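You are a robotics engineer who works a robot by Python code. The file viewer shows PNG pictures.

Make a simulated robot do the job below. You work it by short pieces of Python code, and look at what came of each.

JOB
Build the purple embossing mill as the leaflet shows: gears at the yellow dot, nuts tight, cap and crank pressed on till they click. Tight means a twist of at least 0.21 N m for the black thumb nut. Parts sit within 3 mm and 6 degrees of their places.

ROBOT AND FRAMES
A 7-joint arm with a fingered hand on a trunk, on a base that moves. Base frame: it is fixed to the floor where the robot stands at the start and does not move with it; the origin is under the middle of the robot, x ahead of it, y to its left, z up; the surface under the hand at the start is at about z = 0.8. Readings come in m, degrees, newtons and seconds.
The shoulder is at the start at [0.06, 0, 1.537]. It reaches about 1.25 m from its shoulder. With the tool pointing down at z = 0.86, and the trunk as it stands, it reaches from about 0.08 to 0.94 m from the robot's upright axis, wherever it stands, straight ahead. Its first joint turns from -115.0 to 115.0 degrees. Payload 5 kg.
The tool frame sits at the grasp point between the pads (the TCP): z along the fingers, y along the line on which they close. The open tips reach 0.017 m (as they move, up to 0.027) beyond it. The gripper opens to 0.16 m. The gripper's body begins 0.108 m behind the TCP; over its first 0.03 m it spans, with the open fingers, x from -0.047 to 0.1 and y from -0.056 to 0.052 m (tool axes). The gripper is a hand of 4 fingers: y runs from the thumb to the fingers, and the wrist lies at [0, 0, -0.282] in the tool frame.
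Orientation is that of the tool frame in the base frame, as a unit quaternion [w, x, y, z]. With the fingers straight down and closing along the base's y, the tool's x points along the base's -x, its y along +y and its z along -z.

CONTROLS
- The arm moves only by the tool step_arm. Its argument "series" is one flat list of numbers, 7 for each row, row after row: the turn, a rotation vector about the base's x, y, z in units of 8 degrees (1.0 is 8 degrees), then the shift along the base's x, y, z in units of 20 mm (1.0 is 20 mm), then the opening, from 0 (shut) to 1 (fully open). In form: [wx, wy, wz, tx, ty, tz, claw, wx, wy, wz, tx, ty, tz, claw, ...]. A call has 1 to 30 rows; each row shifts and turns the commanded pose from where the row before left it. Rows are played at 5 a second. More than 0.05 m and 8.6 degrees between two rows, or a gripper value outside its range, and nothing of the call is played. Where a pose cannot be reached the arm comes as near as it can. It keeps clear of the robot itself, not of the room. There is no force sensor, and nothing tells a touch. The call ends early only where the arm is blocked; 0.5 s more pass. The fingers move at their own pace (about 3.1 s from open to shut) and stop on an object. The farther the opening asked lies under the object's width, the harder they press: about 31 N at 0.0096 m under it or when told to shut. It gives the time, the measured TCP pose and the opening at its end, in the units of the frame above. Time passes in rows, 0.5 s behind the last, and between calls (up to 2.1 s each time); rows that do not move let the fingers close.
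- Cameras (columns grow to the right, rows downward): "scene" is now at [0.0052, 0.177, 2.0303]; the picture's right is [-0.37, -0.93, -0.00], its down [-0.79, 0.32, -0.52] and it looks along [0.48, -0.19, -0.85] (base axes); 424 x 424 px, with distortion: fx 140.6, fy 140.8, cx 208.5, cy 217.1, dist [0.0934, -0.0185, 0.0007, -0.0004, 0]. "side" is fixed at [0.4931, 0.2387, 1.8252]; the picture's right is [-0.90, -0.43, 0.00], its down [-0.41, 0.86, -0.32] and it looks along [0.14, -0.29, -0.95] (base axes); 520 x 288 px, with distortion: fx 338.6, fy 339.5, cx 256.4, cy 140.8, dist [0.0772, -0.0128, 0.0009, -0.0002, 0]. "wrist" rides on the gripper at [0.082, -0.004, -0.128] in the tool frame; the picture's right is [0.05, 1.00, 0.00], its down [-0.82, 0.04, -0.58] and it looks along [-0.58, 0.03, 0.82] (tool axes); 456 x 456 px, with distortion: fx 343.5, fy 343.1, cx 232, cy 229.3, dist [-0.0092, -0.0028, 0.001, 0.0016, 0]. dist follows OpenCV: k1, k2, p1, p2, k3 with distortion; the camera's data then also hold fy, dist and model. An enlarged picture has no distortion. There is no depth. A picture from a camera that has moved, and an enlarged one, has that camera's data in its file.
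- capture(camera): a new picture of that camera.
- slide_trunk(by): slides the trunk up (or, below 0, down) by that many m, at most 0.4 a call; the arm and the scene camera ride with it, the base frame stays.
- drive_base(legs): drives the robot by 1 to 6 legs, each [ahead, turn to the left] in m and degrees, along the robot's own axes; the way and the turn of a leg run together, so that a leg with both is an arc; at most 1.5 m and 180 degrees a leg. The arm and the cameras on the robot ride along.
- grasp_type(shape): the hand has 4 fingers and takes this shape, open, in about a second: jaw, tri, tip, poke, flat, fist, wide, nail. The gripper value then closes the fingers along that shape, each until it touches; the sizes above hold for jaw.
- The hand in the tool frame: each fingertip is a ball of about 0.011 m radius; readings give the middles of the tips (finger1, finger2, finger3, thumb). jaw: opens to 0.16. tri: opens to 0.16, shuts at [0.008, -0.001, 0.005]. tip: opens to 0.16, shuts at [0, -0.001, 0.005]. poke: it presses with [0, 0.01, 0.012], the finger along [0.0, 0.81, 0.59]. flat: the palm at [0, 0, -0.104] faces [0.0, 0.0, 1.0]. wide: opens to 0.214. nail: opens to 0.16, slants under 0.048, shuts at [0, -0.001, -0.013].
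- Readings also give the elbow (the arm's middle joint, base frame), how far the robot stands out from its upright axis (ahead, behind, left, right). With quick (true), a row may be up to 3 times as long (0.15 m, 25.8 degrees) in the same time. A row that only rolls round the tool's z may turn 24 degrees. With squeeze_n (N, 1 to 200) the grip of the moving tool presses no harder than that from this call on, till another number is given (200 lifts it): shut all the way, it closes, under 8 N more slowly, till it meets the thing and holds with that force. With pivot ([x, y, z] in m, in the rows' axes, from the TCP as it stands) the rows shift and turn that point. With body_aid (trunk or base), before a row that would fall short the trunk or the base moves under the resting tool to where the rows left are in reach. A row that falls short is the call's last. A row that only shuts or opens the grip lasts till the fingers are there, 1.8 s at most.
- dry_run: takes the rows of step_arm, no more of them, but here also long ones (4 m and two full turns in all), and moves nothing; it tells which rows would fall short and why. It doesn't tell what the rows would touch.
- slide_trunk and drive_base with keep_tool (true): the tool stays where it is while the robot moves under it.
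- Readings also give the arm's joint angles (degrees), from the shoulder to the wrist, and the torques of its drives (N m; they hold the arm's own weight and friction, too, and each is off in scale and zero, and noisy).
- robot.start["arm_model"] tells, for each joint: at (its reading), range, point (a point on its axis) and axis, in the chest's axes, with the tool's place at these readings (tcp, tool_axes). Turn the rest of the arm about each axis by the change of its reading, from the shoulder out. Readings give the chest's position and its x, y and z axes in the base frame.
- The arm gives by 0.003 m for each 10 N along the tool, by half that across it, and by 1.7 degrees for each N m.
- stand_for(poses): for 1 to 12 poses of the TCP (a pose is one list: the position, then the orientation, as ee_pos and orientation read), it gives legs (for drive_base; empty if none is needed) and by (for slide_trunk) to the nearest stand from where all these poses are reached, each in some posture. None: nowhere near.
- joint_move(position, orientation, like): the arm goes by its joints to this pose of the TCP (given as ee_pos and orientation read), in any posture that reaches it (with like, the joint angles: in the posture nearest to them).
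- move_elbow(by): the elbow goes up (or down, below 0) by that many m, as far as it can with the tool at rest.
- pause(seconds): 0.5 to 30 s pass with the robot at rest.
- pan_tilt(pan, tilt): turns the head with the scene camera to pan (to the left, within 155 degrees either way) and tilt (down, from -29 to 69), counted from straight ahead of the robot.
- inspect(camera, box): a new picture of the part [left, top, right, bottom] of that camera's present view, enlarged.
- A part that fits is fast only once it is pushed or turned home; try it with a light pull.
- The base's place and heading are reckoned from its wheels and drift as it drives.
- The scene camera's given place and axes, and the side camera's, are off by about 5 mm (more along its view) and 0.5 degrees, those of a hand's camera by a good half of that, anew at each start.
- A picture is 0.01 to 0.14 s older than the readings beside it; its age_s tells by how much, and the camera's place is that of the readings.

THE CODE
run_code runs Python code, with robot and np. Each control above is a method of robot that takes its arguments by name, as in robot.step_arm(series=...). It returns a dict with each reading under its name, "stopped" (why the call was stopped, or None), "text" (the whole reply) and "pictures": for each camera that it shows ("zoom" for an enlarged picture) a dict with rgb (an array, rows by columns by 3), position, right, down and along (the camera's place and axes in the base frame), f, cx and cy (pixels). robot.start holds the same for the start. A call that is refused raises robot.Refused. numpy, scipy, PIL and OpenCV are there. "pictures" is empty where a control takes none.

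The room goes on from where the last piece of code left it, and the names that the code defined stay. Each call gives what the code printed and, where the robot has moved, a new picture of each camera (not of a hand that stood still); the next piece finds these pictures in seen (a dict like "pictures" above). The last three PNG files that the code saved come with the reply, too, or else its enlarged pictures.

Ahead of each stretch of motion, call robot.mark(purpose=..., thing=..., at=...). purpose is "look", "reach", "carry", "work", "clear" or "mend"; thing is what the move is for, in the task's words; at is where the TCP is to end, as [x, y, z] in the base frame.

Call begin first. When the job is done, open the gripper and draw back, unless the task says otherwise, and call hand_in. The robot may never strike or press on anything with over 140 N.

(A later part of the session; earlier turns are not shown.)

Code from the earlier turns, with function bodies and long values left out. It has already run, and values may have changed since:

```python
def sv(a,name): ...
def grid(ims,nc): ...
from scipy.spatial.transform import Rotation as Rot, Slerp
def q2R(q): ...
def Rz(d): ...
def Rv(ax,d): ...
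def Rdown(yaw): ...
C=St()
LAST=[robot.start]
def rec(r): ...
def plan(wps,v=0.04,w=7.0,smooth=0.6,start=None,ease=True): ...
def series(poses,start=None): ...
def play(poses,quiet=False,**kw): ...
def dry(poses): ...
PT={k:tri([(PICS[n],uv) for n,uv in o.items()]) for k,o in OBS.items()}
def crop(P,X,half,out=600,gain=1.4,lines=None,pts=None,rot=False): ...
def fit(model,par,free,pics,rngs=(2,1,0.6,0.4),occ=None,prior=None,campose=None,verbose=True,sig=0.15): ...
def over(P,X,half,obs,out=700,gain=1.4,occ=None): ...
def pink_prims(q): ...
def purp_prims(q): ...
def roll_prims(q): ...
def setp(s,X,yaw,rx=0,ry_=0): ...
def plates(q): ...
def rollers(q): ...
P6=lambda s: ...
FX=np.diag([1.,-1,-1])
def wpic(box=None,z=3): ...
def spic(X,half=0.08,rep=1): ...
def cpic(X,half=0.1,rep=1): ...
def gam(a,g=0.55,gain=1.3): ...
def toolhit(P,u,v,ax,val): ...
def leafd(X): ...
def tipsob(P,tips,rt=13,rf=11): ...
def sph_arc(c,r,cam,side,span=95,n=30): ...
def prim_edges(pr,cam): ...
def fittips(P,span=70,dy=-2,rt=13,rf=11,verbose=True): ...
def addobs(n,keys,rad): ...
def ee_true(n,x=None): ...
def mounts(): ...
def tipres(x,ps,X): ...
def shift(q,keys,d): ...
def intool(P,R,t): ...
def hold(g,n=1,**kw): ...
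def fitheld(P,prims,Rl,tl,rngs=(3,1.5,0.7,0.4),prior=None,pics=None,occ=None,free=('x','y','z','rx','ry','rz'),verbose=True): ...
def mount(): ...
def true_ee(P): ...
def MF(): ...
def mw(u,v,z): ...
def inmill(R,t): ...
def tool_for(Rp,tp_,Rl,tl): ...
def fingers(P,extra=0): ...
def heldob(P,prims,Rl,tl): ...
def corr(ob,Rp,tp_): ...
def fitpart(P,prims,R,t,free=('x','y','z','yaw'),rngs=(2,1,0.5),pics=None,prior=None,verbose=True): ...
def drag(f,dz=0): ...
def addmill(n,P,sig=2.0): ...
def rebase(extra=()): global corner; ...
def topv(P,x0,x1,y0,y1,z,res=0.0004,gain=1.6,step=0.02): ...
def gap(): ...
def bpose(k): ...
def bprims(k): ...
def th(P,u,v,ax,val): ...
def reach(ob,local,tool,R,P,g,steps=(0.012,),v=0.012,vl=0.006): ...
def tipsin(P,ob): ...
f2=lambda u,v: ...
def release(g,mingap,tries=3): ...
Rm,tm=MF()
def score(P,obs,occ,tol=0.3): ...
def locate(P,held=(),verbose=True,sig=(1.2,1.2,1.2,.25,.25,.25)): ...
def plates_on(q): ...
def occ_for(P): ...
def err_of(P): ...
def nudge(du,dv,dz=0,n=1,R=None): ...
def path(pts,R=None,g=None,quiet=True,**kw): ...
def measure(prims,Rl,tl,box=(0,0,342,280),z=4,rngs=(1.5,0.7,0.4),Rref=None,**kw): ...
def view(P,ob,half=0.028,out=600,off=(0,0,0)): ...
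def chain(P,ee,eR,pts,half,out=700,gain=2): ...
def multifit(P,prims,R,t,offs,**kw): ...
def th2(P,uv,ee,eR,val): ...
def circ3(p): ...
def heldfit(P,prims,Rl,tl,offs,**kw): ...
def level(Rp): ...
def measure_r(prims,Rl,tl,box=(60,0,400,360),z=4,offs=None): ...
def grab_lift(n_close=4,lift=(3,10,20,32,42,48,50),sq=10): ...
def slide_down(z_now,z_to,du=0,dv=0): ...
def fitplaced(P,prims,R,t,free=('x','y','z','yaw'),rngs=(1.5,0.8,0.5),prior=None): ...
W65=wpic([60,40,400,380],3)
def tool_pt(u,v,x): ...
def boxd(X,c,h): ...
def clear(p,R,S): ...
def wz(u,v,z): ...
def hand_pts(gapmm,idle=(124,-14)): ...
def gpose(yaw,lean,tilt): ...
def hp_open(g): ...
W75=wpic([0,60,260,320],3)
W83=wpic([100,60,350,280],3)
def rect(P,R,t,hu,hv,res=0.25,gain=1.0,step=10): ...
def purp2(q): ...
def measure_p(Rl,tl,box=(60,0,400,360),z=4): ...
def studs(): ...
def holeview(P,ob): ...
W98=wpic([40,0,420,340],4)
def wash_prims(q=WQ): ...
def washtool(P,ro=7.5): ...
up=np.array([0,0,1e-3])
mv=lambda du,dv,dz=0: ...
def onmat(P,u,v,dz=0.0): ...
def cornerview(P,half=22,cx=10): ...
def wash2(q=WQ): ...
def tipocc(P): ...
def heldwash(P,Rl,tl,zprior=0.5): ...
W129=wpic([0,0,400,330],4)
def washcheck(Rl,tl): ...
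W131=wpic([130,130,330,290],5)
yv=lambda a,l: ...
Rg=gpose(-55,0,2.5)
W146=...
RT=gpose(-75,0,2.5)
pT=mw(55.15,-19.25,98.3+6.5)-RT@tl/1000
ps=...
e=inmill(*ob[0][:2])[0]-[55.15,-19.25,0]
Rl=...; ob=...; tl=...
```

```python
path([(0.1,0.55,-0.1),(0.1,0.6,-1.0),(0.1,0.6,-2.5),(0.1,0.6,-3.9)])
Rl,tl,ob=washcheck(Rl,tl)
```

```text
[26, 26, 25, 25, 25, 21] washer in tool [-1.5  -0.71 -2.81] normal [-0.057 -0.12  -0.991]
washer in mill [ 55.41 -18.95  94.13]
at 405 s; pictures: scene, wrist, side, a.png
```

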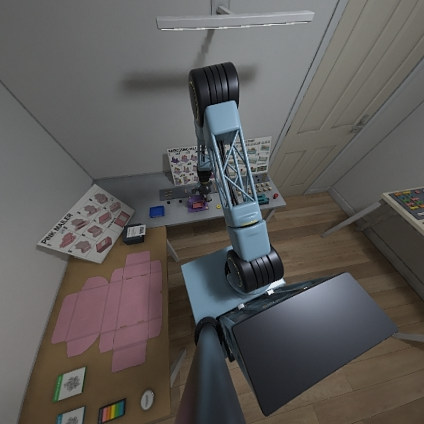

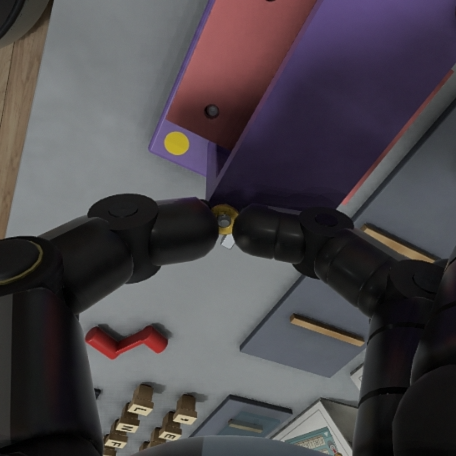

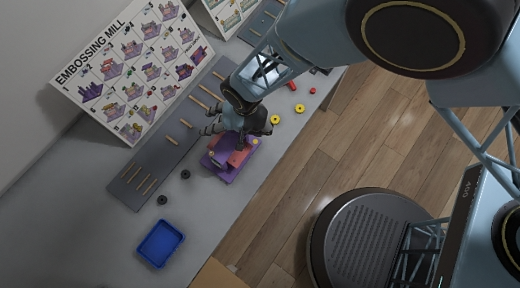

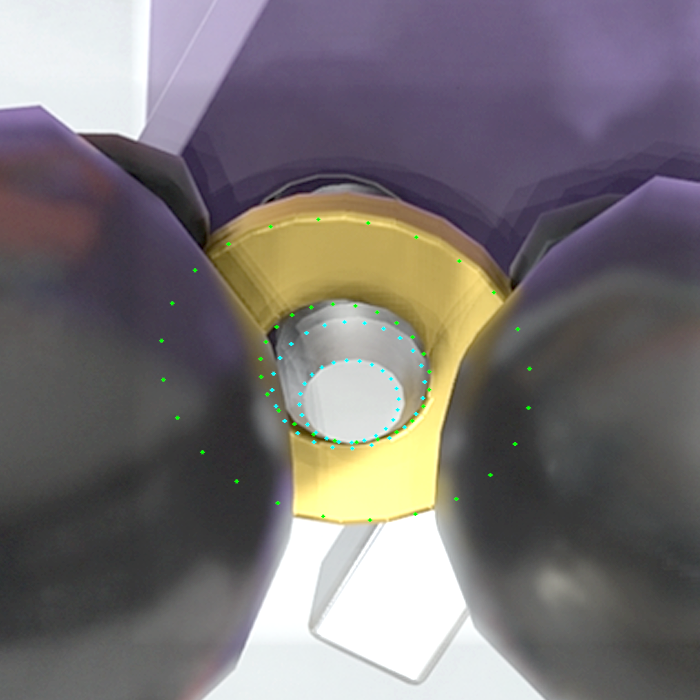

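```python
robot.mark(purpose='clear',thing='second washer',at=[float(x) for x in C.p+up*25])
p=C.p-up*1.6;R=C.R
play([(p,R,0.025),(p,R,0.11),(p+up*1,R,0.11),(p+up*7,R,0.15),(p+up*18,R,0.22),(p+up*30,R,0.3),(p+up*36,R,0.35)])
Z=wpic([170,110,290,240],6)
im=gam(crop(Z,mw(55.15,-19.25,90),0.016,500,1.3),0.8)
SD=spic(PT['nut1'],0.03);SC=cpic(PT['nut1'],0.04,2)
n2=np.array(PT['nut2'])
sv(grid([im,gam(crop(SD,PT['nut1'],0.022,500,2),0.6),gam(crop(SC,PT['nut1'],0.022,500,2),0.6),gam(crop(W131 if False else W83,PT['nut1'],0.022,500,2),0.6) if False else gam(crop(W129,PT['nut1'],0.022,500,2),0.6),gam(crop(W98,PT['nut1'],0.022,500,2),0.6) if False else gam(crop(W65,n2,0.022,500,2),0.6),gam(crop(W75,PT['nut1'],0.022,500,2),0.6)],3),'a.png')
```

```text
t 407.4 stop None pos [0.6735, -0.0503, 0.938] err mm [ 1.3 -1.6 -1.3] rot err [-0.1   0.12  0.11] grip 0.0521
 tips [[0.0297, 0.1225, -0.0128], [0.0005, 0.0373, -0.0069], [-0.03, 0.1253, -0.0155], [0.0003, -0.038, -0.0106]] 
 q [0.0, 43.5, -6.2, 112.2, 12.9, 22.8, -31.4] tau [0.06, -36.04, -1.51, -9.04, -0.04, -0.11, 0.14] chest z 1.2862
at 407 s; pictures: scene, wrist, side, a.png
```

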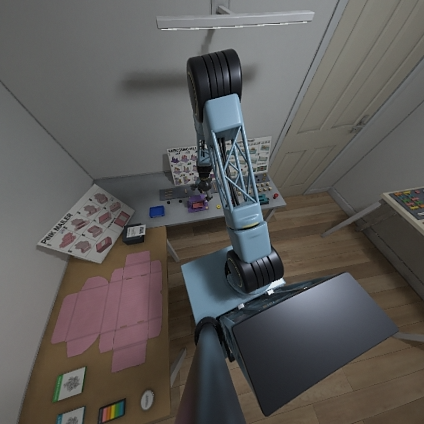

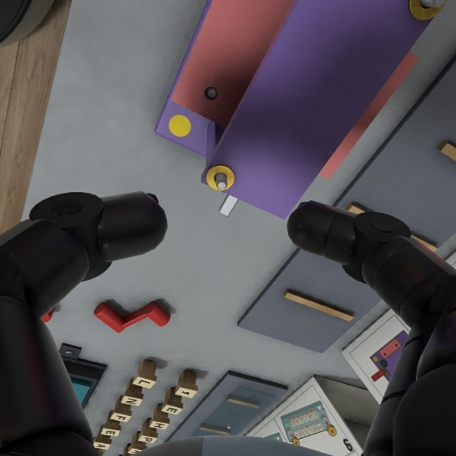

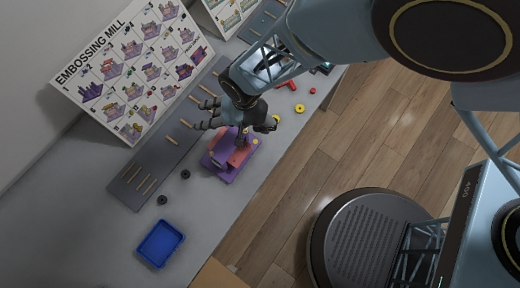

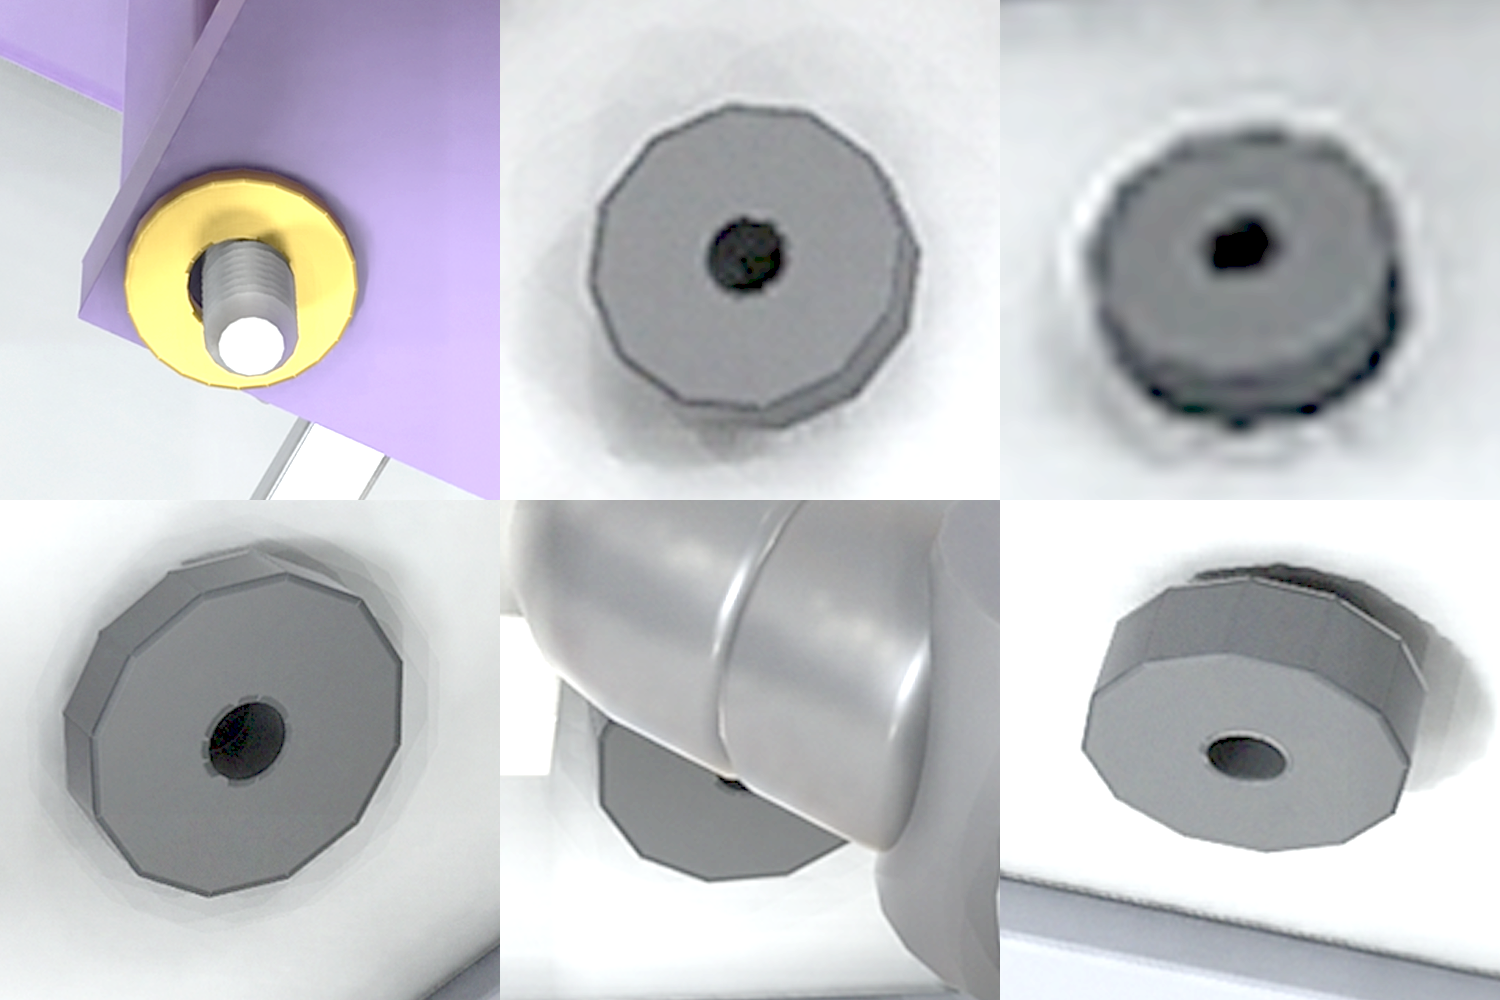

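```python
NQ=dict(R=14.2,hh=10.0,h=14.0,r=3.3)
def nut_prims(q=None):
    q=q or NQ;A=np.radians(np.arange(13)*30+15);V=[(q['R']*np.cos(a),q['R']*np.sin(a)) for a in A]
    pr=[('seg',(*V[i],q['h']),(*V[i+1],q['h']),5) for i in range(12)]+[('circ',(0,0,q['h']),2,q['r'])]
    return pr
def nut_low(P,R,t,q=None):
    """lower edges of the head that face the camera"""
    q=q or NQ;A=np.radians(np.arange(13)*30+15);V=[(q['R']*np.cos(a),q['R']*np.sin(a)) for a in A];c=R.T@(P.p-t)*1000;pr=[]
    for i in range(12):
        n=np.array([np.cos(A[i]+np.pi/12),np.sin(A[i]+np.pi/12)])
        if (c[:2]-n*q['R'])@n/np.linalg.norm(c)>0.15: pr.append(('seg',(*V[i],q['h']-q['hh']),(*V[i+1],q['h']-q['hh']),5))
    return pr
def fitnut(P,t,offs=((0,0,0),),yaws=(0,10,20),free=('x','y','z','yaw'),R0=np.eye(3),prior=None,occ=None):
    res=[]
    for o_ in offs:
        for a in yaws:
            R=Rz(a)@R0;tt=t+np.array(o_)/1000
            o=fitpart(P,nut_prims()+nut_low(P,R,tt),R,tt,free=free,rngs=(1.5,0.8,0.4),prior=prior,verbose=False);res.append((score(P,o,fingers(P,0) if P.cam=='wrist' else []),o))
    res.sort(key=lambda a:-a[0]);o=res[0][1]
    print([round(a[0]) for a in res[:5]],np.round(o[0][1],4),'yaw',round(np.degrees(np.arctan2(o[0][0][1,0],o[0][0][0,0])),1));return o
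n1=np.r_[PT['nut1'][:2],0.7983]
offs=[(a,b,0) for a in(-2,0,2) for b in(-2,0,2)]
o1=fitnut(W129,n1,offs,prior={'z':0.3})
q=dict(NQ);q.update(x=o1[0][1][0]*1000,y=o1[0][1][1]*1000,yaw=np.degrees(np.arctan2(o1[0][0][1,0],o1[0][0][0,0])),dx=0,dy=0)
o2=fitnut(W75,n1,offs,prior={'z':0.3})
sv(grid([gam(over(W129,n1+up*10,0.022,o1,500,2),0.6),gam(over(W75,n1+up*10,0.022,o2,500,2),0.6)],2),'a.png')
for P,o in((W129,o1),(W75,o2)):
    q=dict(NQ);q.update(x=o[0][1][0]*1000,y=o[0][1][1]*1000,yaw=0)
    m=lambda q:[(Rz(q['yaw'])@o[0][0],np.array([q['x'],q['y'],798.3])/1000,nut_prims(q)+nut_low(P,o[0][0],o[0][1],q))]
    fit(m,q,['x','y','yaw','R','hh','r'],[P],rngs=(1,0.6,0.4))
```

```text
[73, 73, 72, 72, 72] [0.7913 0.1239 0.7976] yaw -8.3
[81, 81, 81, 81, 80] [0.794  0.1231 0.7976] yaw -9.1
x=791.05(0.03) y=123.92(0.02) yaw=-0.76(0.50) R=13.90(0.02) hh=8.42(0.15) r=3.33(0.03)
  wrist n=104 med=0.04mm
x=793.15(0.04) y=123.26(0.03) yaw=0.04(0.61) R=13.92(0.03) hh=9.18(0.07) r=3.23(0.04)
  wrist n=109 med=0.04mm
at 407 s; pictures: a.png
```

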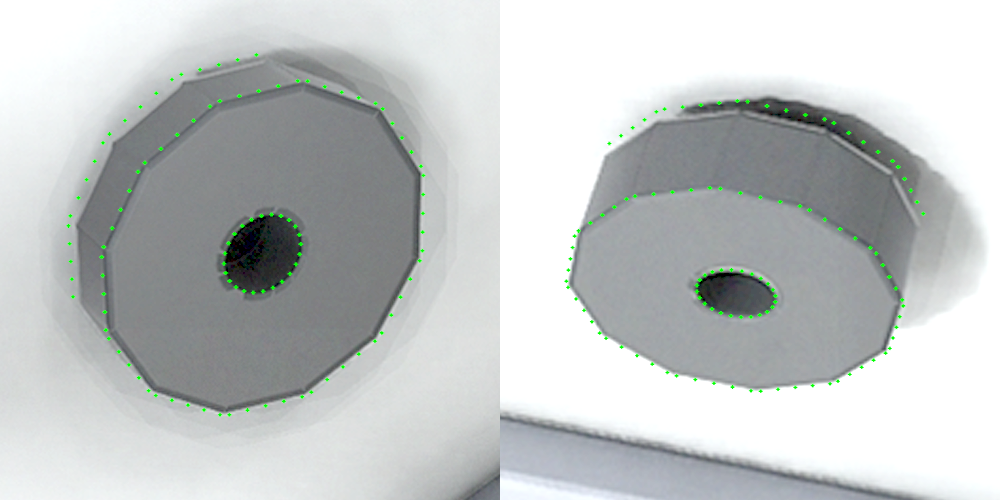

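```python
NQ.update(R=13.9,hh=9.0,h=13.6,r=3.3)
n1=np.array([0.7918,0.1238,0.7983]);Rg=gpose(51,0,2.5)
pg=n1+up*15.3-Rg@[0,-0.0008,0.005]
robot.mark(purpose='reach',thing='first thumb nut',at=[float(x) for x in pg])
rec(robot.grasp_type(shape='tip'));C.g=1
ps=plan([(np.array([0.715,0.02,0.962]),gpose(-25,0,2.5),0.72),(pg+[-0.012,-0.012,0.125],gpose(30,0,2.5),0.4),(pg+[0,0,0.06],Rg,0.24,0.02),(pg+[0,0,0.026],Rg,0.225,0.012)],v=0.03,w=8)
dry(ps);print([round(clear(p-up*10,R,hp_open(g))[0]) for p,R,g in ps])
sL=mw(-55.15,19.25,108)
print(robot.dry_run(series=series([ps[10],ps[-1],(sL+up*30,Rdown(85),0.2),(sL,Rdown(85),0.2),(sL,Rdown(0),0.2),(sL,Rdown(-90),0.2),(sL,Rdown(-180),0.2)]))['text'][:300])
play(ps)
W147=wpic([130,100,330,280],4)
ob=fitnut(W147,n1,offs,yaws=(-9,),prior={'z':0.7});tipsin(W147,[(Rdown(51)@FX,ob[0][1])])
sv(gam(over(W147,ob[0][1]+up*10,0.03,ob,600,2),0.6),'a.png')
```

```text
22 rows: every row is in reach
[29, 17, 13, 17, 19, 17, 21, 33, 37, 39, 33, 35, 45, 57, 62, 53, 48, 47, 42, 35, 33, 32]
every row is in reach
fingertips at the last pose, as now bent (base frame): [[0.759, -0.073, 0.932], [0.729, -0.039, 0.912], [0.699, -0.075, 0.934], [0.73, 0.139, 0.913]]
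t 413.3 stop None pos [0.7917, 0.1235, 0.8432] err mm [ 0.4 -0.7 -1.4] rot err [-0.16 -0.12 -0.18] grip 0.0374
 tips [[0.0296, 0.1235, -0.0138], [0.0003, 0.0291, 0.006], [-0.0306, 0.1237, -0.0154], [-0.0004, -0.0312, 0.004]] 
 q [4.6, 64.0, 20.6, 84.8, -28.1, 38.0, -112.7] tau [0.18, -45.18, 5.14, -10.44, 0.14, 0.13, 0.3] chest z 1.2862
[97, 97, 97, 97, 53] [0.7938 0.1246 0.799 ] yaw -9.1
tips in part frame [array([  1.2, -28.1,  38.6]), array([ 0.7, 32.2, 38.1])]
at 413 s; pictures: scene, wrist, side, a.png
```

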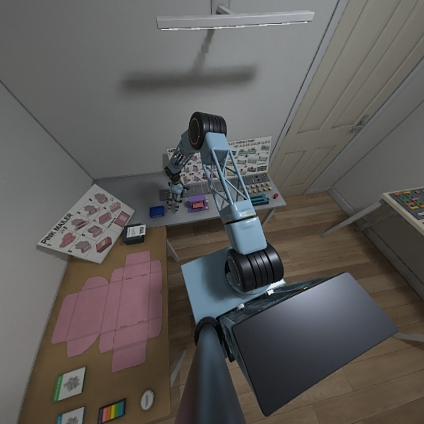

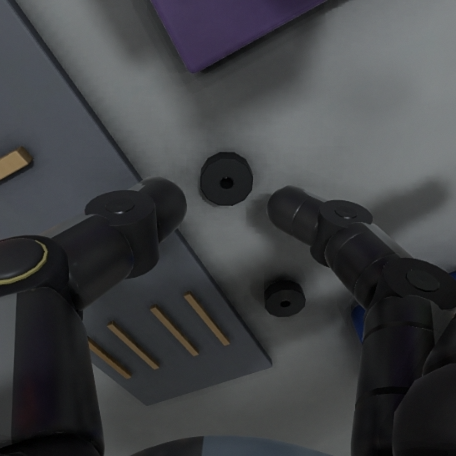

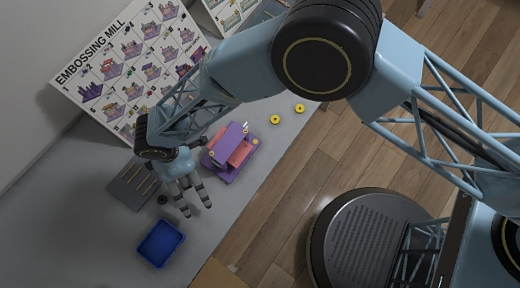

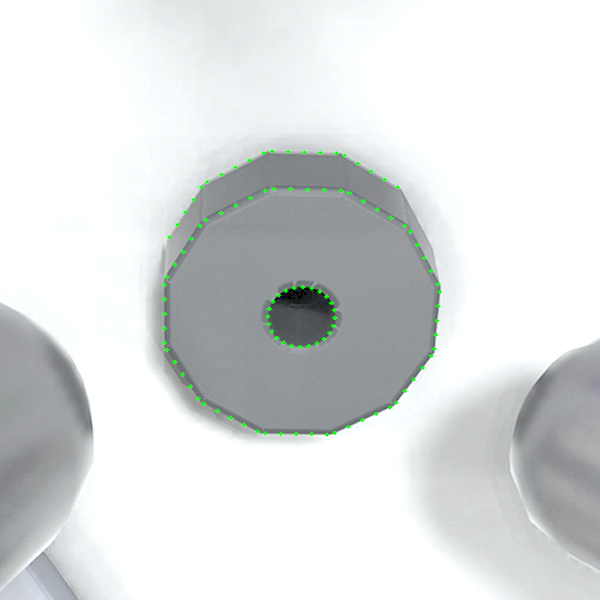

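```python
reach(ob,[0,0,14.6],[0,-0.8,5.0],Rg,W147,0.215)
Rl=Rg.T@ob[0][0];tl=np.array([0,-0.8,5.0])-Rl@[0,0,14.6]
robot.mark(purpose='carry',thing='first thumb nut',at=[float(x) for x in mw(-55,19,115)])
grab_lift(n_close=3,lift=(2,7,16,28,38,42),sq=10)
W148=wpic([160,140,300,280],5)
def heldnut(P,Rl,tl,zprior=2):
    best=[];eR,ee=true_ee(P)
    for dx,dy,dz in((0,0,0),(1,0,0),(-1,0,0),(0,-1,0),(0,-1,-1.5),(0,0,1.5)):
        pr=nut_prims()+nut_low(P,eR@Rl,ee+eR@tl/1000)
        R_,t_,o=fitheld(P,pr,Rl,tl+[dx,dy,dz],rngs=(1.2,0.6,0.35),prior={'z':zprior,'rx':4,'ry':4},verbose=False);best.append((score(P,o,tipocc(P)),R_,t_,o))
    best.sort(key=lambda a:-a[0]);o=best[0][3]
    print([round(b[0]) for b in best],'nut in tool',np.round(best[0][2],2),'axis in tool',np.round(best[0][1][:,2],3),'axis in world',np.round(o[0][0][:,2],3));return best[0][1:]
Rl,tl,ob=heldnut(W148,Rl,tl);tipsin(W148,[(Rdown(51)@FX,ob[0][1])])
sv(gam(over(W148,ob[0][1]+up*10,0.025,ob,600,2),0.6),'a.png')
```

```text
t 414.5 stop None pos [0.7916, 0.1246, 0.8202] err mm [ 1.  -1.5 -0.7] rot err [-0.16 -0.12 -0.18] grip 0.0337
 tips [[0.0296, 0.1235, -0.0138], [0.0003, 0.0266, 0.0066], [-0.0306, 0.1237, -0.0154], [-0.0002, -0.0306, 0.0035]] 
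 q [4.1, 66.0, 20.0, 83.9, -28.6, 36.8, -112.3] tau [0.6, -44.66, 5.72, -8.85, 0.12, 0.17, 0.27] chest z 1.2863
t 417.3 stop None pos [0.7919, 0.1242, 0.8603] err mm [ 1.3 -1.9 -2.6] rot err [-0.16 -0.12 -0.18] grip 0.0227
 tips [[0.0295, 0.0949, 0.0053], [0.0004, 0.0207, 0.0061], [-0.0304, 0.0954, 0.004], [-0.0002, -0.0253, 0.0038]] 
 q [5.0, 62.4, 21.2, 85.6, -27.9, 38.9, -112.6] tau [1.1, -45.56, 6.29, -10.24, 0.25, 0.15, 0.26] chest z 1.2862
[79, 79, 79, 79, 78, 78] nut in tool [-0.32 -0.78 20.23] axis in tool [ 0.013  0.021 -1.   ] axis in world [ 0.007 -0.022  1.   ]
tips in part frame [array([  0.6, -20.9,  15. ]), array([ 0.2, 25.2, 15.4])]
at 417 s; pictures: scene, wrist, side, a.png
```

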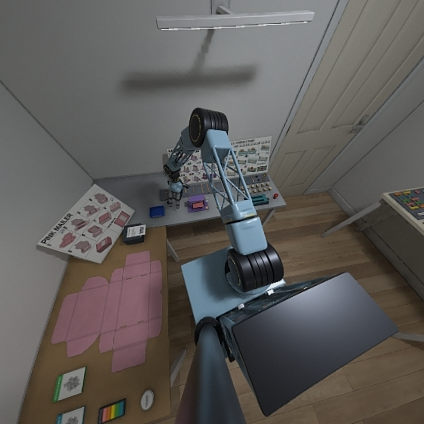

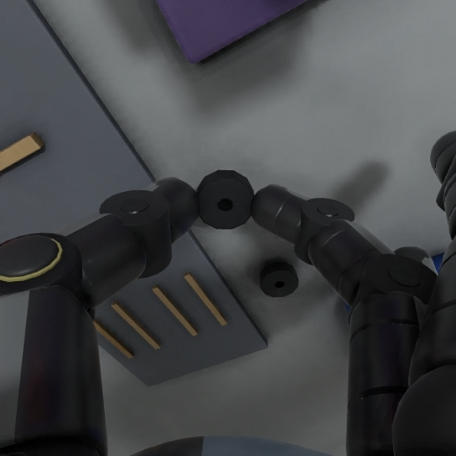

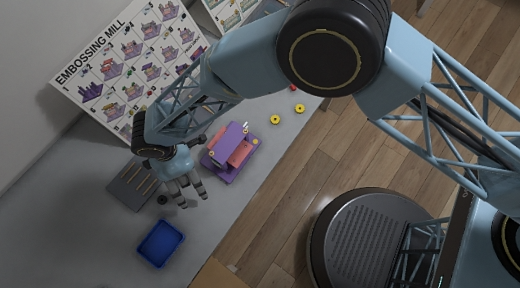

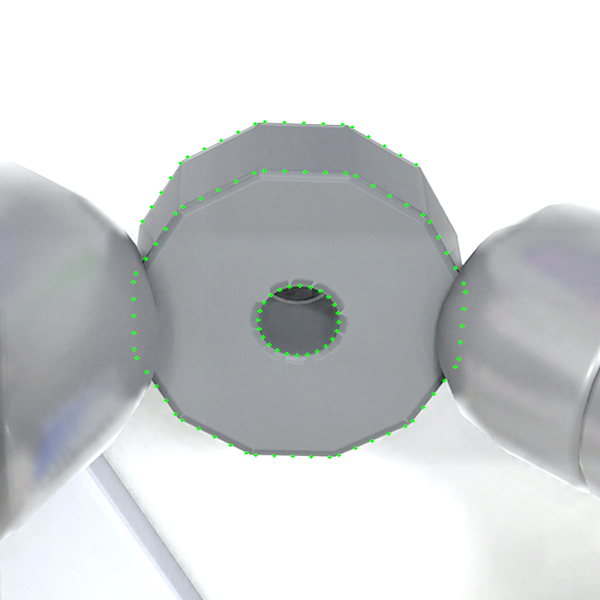

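```python
RT=gpose(85,0,2.0)
pT=mw(-55.15,19.25,98.3+6)-RT@tl/1000;print(pT)
ps=plan([(C.p+[-0.003,-0.003,0.055],gpose(60,0,2.4),0),(pT+[0.02,0.022,0.022],RT,0),(pT+[0,0,0.01],RT,0,0.012),(pT,RT,0,0.006)],v=0.03,w=7)
dry(ps);print([round(clear(p,R,hand_pts(22,(95,4)))[0]) for p,R,g in ps]);play(ps)
def nutcheck(Rl,tl,s=-1,box=(0,0,400,330)):
    P=wpic(list(box),4);eR,ee=true_ee(P)
    locate(P,[(eR@Rl,ee+eR@tl/1000,[('sbox',(0,0,9),(14.5,14.5,5))])],verbose=False)
    Z=wpic([170,140,290,260],6);Z.p,Z.R=P.p,P.R
    Rl,tl,ob=heldnut(Z,Rl,tl);t=inmill(*ob[0][:2])[0]
    print('nut rel. stud',np.round(t-[s*55.15,-s*19.25,0],2),'axis in mill',np.round(Rm.T@ob[0][0][:,2],3),'arm err',err_of(P))
    sv(gam(over(Z,ob[0][1]+up*8,0.024,ob+studs(),700,1.6,occ=[]),0.65),'a.png');return Rl,tl,ob
Rl,tl,ob=nutcheck(Rl,tl)
```

```text
[0.72873652 0.05061092 0.93665977]
12 rows: every row is in reach
[68, 72, 59, 48, 39, 34, 30, 26, 23, 19, 17, 17]
t 419.9 stop None pos [0.7282, 0.0501, 0.9371] err mm [-0.5 -0.5  0.4] rot err [ 0.24  0.26 -0.36] grip 0.0227
 tips [[0.0295, 0.0949, 0.0053], [0.0004, 0.0207, 0.0061], [-0.0304, 0.0954, 0.004], [-0.0002, -0.0253, 0.0038]] 
 q [17.6, 52.8, 29.7, 99.8, -37.1, 39.8, -142.1] tau [0.45, -40.3, 6.54, -9.22, 0.08, 0.17, 0.23] chest z 1.2862
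[77, 77, 77, 76, 76, 75] nut in tool [-0.33 -0.74 20.42] axis in tool [ 0.002  0.019 -1.   ] axis in world [ 0.    -0.008  1.   ]
nut rel. stud [  1.27   0.56 101.84] axis in mill [0.007 0.001 1.   ] arm err [ 1.42  0.32 -2.27]
at 420 s; pictures: scene, wrist, side, a.png
```

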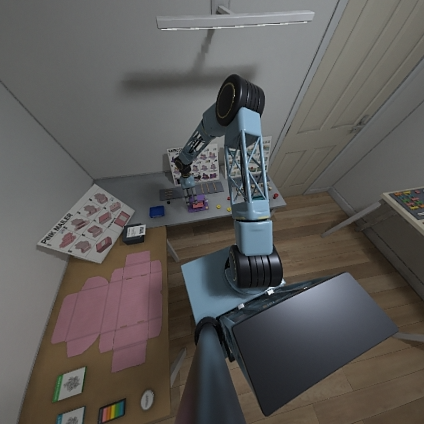

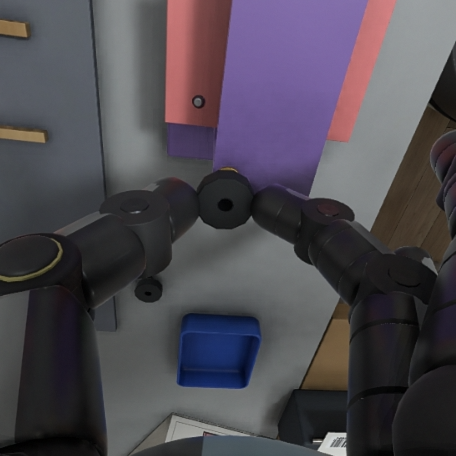

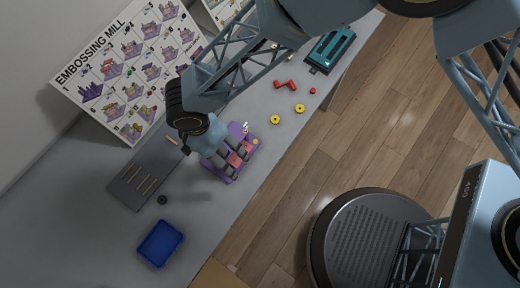

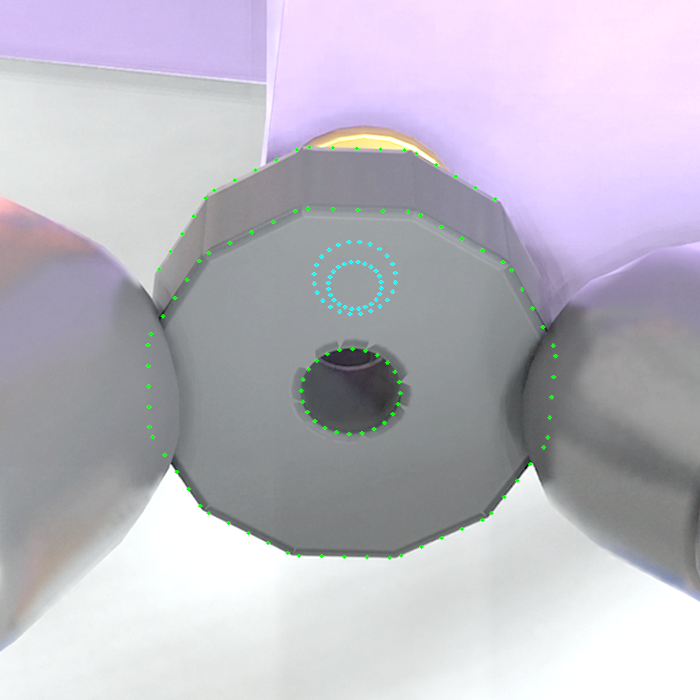

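```python
import inspect as _i, linecache
print(LAST[0].keys())
print(C.p, C.g)
r=path([(-1.2,-0.5,-0.5),(-1.2,-0.5,-2.0),(-1.2,-0.5,-3.0)])
print(r['text'][-900:])
Rl,tl,ob=nutcheck(Rl,tl,s=-1)
```

```text
dict_keys(['stopped', 'text', 't', 'ee_pos', 'orientation', 'grip_width', 'shape', 'fingertips', 'joint angles', 'joint torques', 'elbow', "joints allow a turn about the tool's z of", 'trunk travel left (down, up)', 'robot x, y, heading', 'stands out', 'chest position', 'chest axes', 'head pan, tilt', 'pictures'])
[0.72873652 0.05061092 0.93665977] 0
t: 420.8
ee_pos: [0.728, 0.0514, 0.9329]
orientation: [-0.012, -0.673, 0.739, 0.016]
grip_width: 0.0227
shape: tip
fingertips: [[0.0295, 0.0949, 0.0053], [0.0004, 0.0207, 0.0061], [-0.0304, 0.0954, 0.004], [-0.0002, -0.0253, 0.0038]]
joint angles: [17.3, 53.1, 29.6, 99.8, -37.2, 39.6, -141.9]
joint torques: [0.19, -40.26, 7.12, -8.33, 0.0, 0.14, 0.36]
elbow: [0.4694, -0.1073, 1.5584]
joints allow a turn about the tool's z of: [360.0, -50.0]
trunk travel left (down, up): [-0.642, 0.348]
robot x, y, heading: [-0.0005, 0.0027, -0.2]
stands out: [0.811, 0.31, 0.35, 0.35]
chest position: [-0.0001, 0.0009, 1.2862]
chest axes: [[1.0, 0.0, 0.0], [0.0, 1.0, -0.0001], [0.0, 0.0001, 1.0]]
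head pan, tilt: [-21.7, 58.7]
[76, 76, 76, 75, 74, 73] nut in tool [-0.32 -0.74 20.33] axis in tool [ 0.01   0.019 -1.   ] axis in world [-0.    -0.015  1.   ]
nut rel. stud [-0.26  0.3  99.32] axis in mill [0.015 0.002 1.   ] arm err [ 1.06  0.56 -1.89]
at 421 s; pictures: scene, wrist, side, a.png
```

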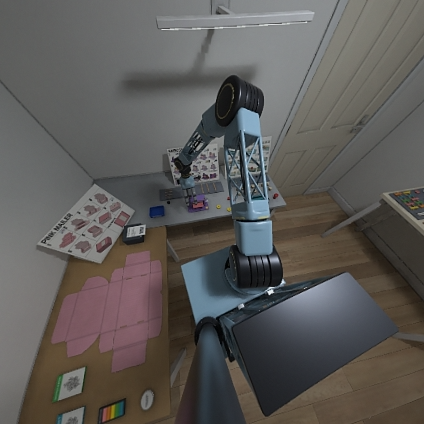

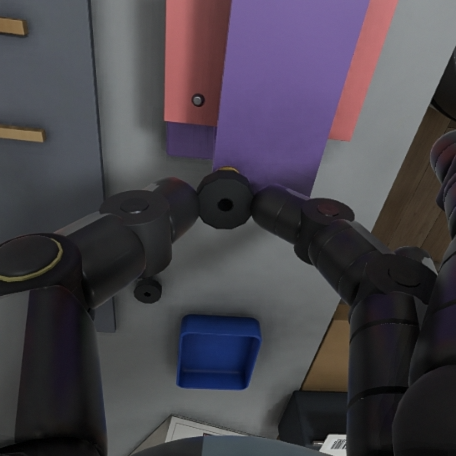

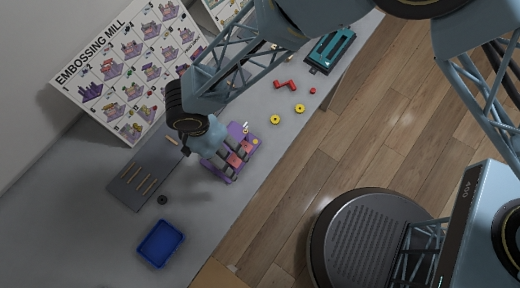

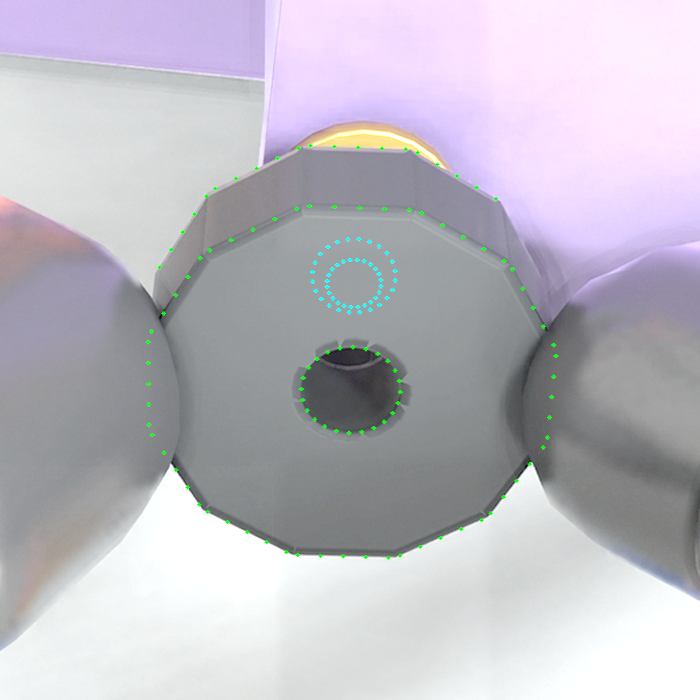

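```python
def st():
    r=LAST[0];e=Rm.T@(np.array(r['ee_pos'])-C.p)*1000
    print('t',r['t'],'cmd',np.round(Rm.T@(C.p-tm)*1000,1),'err',np.round(e,1),'rot',np.round(Rot.from_matrix(q2R(r['orientation'])@C.R.T).as_rotvec(degrees=True),1),'gap',round(gap(),1),'tau',r['joint torques'],r['stopped'])
st()
path([(0,0,-1.2),(0,0,-2.4)]);st()
path([(0,0,-1.0),(0,0,-2.0)]);st()
Rl,tl,ob=nutcheck(Rl,tl,s=-1)
```

```text
t 420.8 cmd [-56.   18.7 121.5] err [ 0.5 -0.4 -0.8] rot [ 0.2  0.3 -0.4] gap 22.0 tau [0.19, -40.26, 7.12, -8.33, 0.0, 0.14, 0.36] None
t 421.4 cmd [-56.   18.7 119.1] err [ 0.5  1.3 -0.1] rot [ 0.2  0.3 -0.4] gap 22.0 tau [0.89, -39.82, 7.04, -9.21, 0.01, 0.05, 0.22] None
t 422.1 cmd [-56.   18.7 117.1] err [0.4 0.7 0.8] rot [ 0.2  0.3 -0.4] gap 22.0 tau [0.44, -38.27, 6.69, -8.91, -0.02, 0.04, 0.07] None
[76, 76, 76, 76, 76, 76] nut in tool [-0.54 -0.47 20.6 ] axis in tool [-0.011 -0.006 -1.   ] axis in world [0.027 0.004 1.   ]
nut rel. stud [-0.61  0.13 96.08] axis in mill [-0.009  0.026  1.   ] arm err [ 0.91  0.69 -0.46]
at 422 s; pictures: scene, wrist, side, a.png
```

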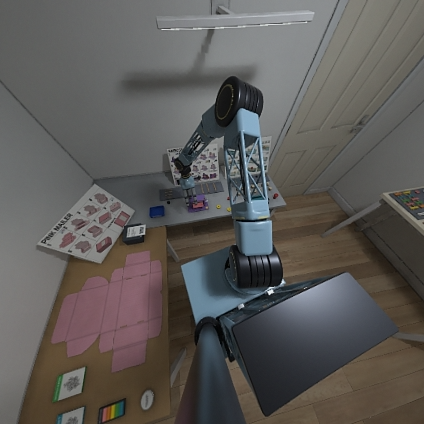

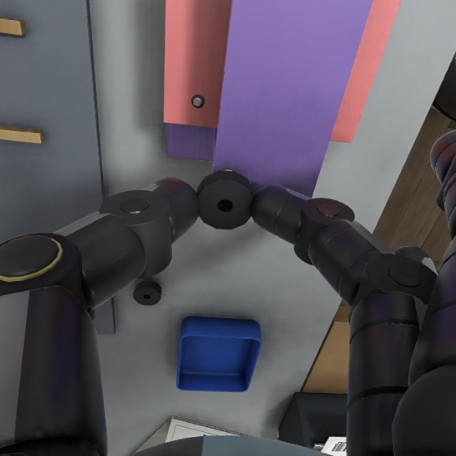

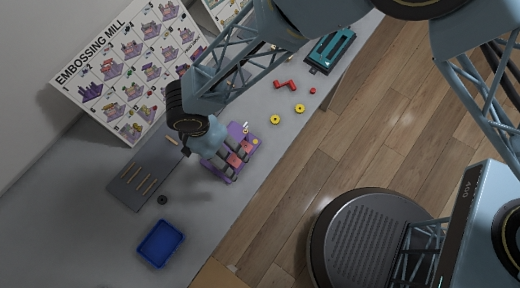

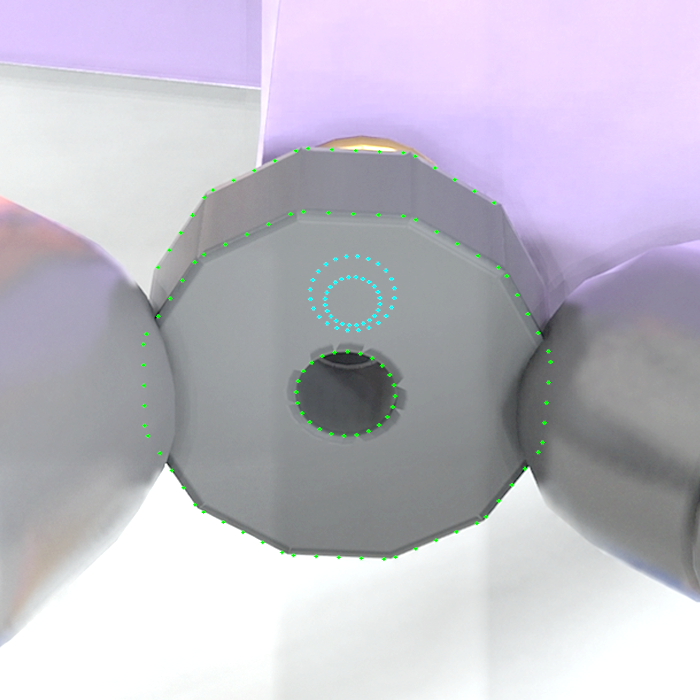

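```python
def screw(ang,dz,c=None,rate=8.0,g=None,shift=(0,0),**kw):
    """turn clockwise by ang about the vertical through c, sink dz mm"""
    c=C.p+C.R@tl/1000 if c is None else c
    n=int(np.ceil(abs(ang)/rate));p0,R0=C.p.copy(),C.R.copy();ps=[]
    for i in range(1,n+1):
        f=i/n;Q=Rz(-ang*f);ps.append((c+Q@(p0-c)-up*dz*f+mv(*shift)*f,Q@R0,C.g if g is None else g))
    return play(ps,quiet=True,**kw)
def yawof(R): return np.degrees(np.arctan2(-R[1,0],-R[0,0]))
print(yawof(C.R), yawof(Rdown(85)))
robot.mark(purpose='work',thing='first black thumb nut',at=[float(x) for x in C.p-up*4])
path([(0,0,-0.8)]);st()
screw(64,0.5);st()
Rl,tl,ob=nutcheck(Rl,tl,s=-1)
```

```text
85.0 85.0
t 422.7 cmd [-56.   18.7 116.3] err [-0.2 -0.3  2.2] rot [ 0.2  0.3 -0.4] gap 6.4 tau [1.78, -37.2, 6.44, -9.8, -0.07, -0.48, 0.18] None
t 424.8 cmd [-56.1  18.  115.8] err [ 0.5 -0.1  2.8] rot [ 0.2 -0.1  0.1] gap 10.6 tau [1.53, -37.83, 2.42, -8.91, -0.22, -0.19, 0.22] None
[18, 18, 18, 17, 12, 8] nut in tool [-0.53 -3.51 22.03] axis in tool [-0.027  0.108 -0.994] axis in world [-0.004  0.075  0.997]
nut rel. stud [ 1.81  1.5  93.9 ] axis in mill [-0.074 -0.017  0.997] arm err [0.71 0.78 0.2 ]
at 425 s; pictures: scene, wrist, side, a.png
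```

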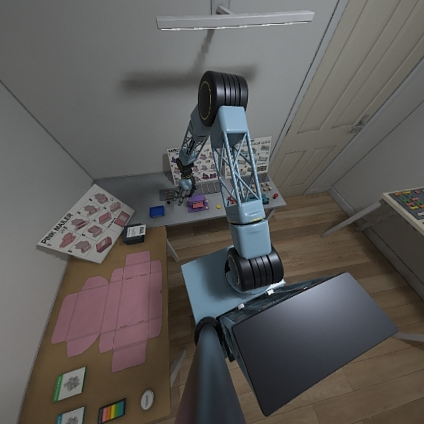

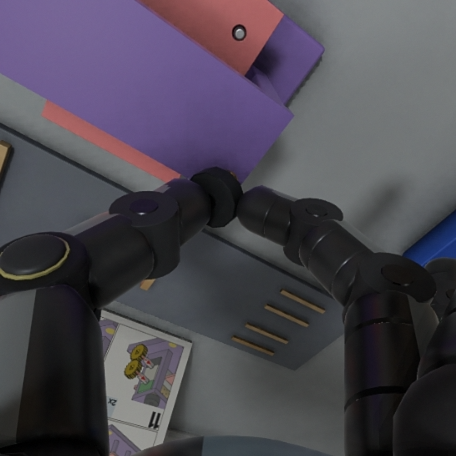

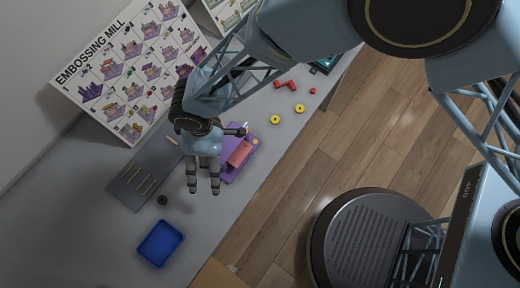

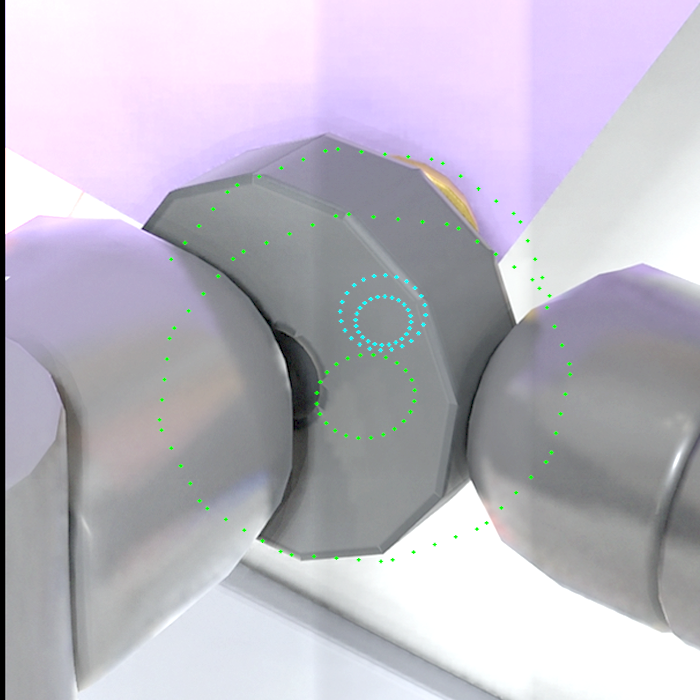

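```python
print(NQ)
print(LAST[0]['fingertips'])
Z=wpic([160,130,300,270],5)
sv(gam(Z.rgb if hasattr(Z,'rgb') else Z.img,0.6),'a.png')
```

```text
{'R': 13.9, 'hh': 9.0, 'h': 13.6, 'r': 3.3}
[[0.0305, 0.1109, -0.004], [0.0008, 0.0145, 0.0041], [-0.0298, 0.1096, -0.0027], [0.0, -0.0201, 0.0033]]
at 425 s; pictures: a.png
```

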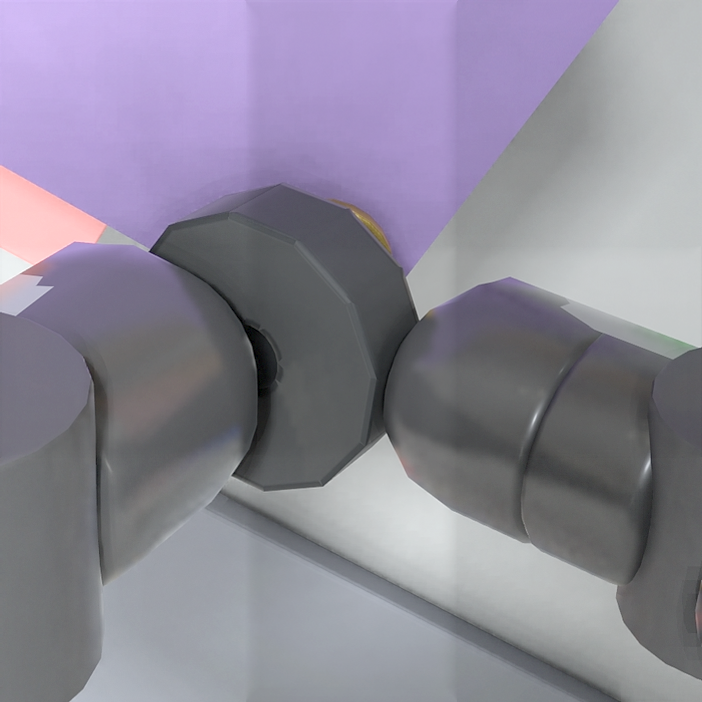

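```python
P=wpic([0,0,400,330],4);eR,ee=true_ee(P)
locate(P,[(eR@Rl,ee+eR@tl/1000,[('sbox',(0,0,9),(18,18,9))])],verbose=False)
Z=wpic([160,130,300,270],6);Z.p,Z.R=P.p,P.R
eR,ee=true_ee(Z)
print('TCP in mill',np.round(Rm.T@(ee-tm)*1000,1))
def nut_vert(P,R,t,q=None):
    q=q or NQ;A=np.radians(np.arange(12)*30+15);c=R.T@(P.p-t)*1000;pr=[]
    for a in A:
        n=np.array([np.cos(a),np.sin(a)])
        if (c[:2]-n*q['R'])@n/np.linalg.norm(c)>0.15: pr.append(('seg',(*(n*q['R']),q['h']-q['hh']+1),(*(n*q['R']),q['h']-1),4))
    return pr
res=[]
for tilt in (25,35,45):
  for spin in (0,10,20):
    for dy in (-2,1):
      for tx in (-12,0,12):
        R0=Rv(eR[:,1],tx)@Rv(eR[:,0],-tilt if (Rv(eR[:,0],-tilt)@[0,0,1])@eR[:,1]<0 else tilt)@Rz(spin)
        t0=mw(-55.15,19.25,97)+eR[:,1]*dy/1000
        R_l=eR.T@R0;t_l=eR.T@(t0-ee)*1000
        pr=nut_prims()+nut_low(Z,R0,t0)
        try:
            R_,t_,o=fitheld(Z,pr,R_l,t_l,rngs=(2.5,1.2,0.6,0.35),prior={'z':3,'rx':15,'ry':15},verbose=False,occ=tipocc(Z))
            res.append((score(Z,o,tipocc(Z)),R_,t_,o))
        except Exception as e: pass
res.sort(key=lambda a:-a[0])
for s,R_,t_,o in res[:6]:
    print(round(s),'t in tool',np.round(t_,1),'axis in tool',np.round(R_[:,2],3),'rel stud',np.round(inmill(*o[0][:2])[0]-[-55.15,19.25,0],1))
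o=res[0][3]
sv(gam(over(Z,o[0][1]+up*8,0.026,o+studs(),700,1.6,occ=[]),0.65),'a.png')
tipsin(Z,o)
```

```text
TCP in mill [-55.3  18.8 116. ]
55 t in tool [-0.4 -1.1 20.4] axis in tool [ 0.053 -0.505 -0.862] rel stud [-0.1  0.1 95.6]
55 t in tool [-0.4 -1.1 20.4] axis in tool [ 0.054 -0.504 -0.862] rel stud [-0.1  0.2 95.6]
54 t in tool [-0.3 -1.1 20.3] axis in tool [ 0.052 -0.506 -0.861] rel stud [-0.1  0.  95.8]
54 t in tool [-0.5 -1.2 20.6] axis in tool [ 0.056 -0.501 -0.864] rel stud [-0.1  0.3 95.5]
54 t in tool [-0.3 -1.1 20.4] axis in tool [ 0.051 -0.506 -0.861] rel stud [-0.1  0.1 95.7]
54 t in tool [-0.3 -1.1 20.4] axis in tool [ 0.051 -0.505 -0.862] rel stud [-0.1  0.1 95.6]
tips in part frame [array([-2.9, 21.5,  6.2]), array([ 1.7, -7.6, 24.3])]
at 425 s; pictures: a.png
```

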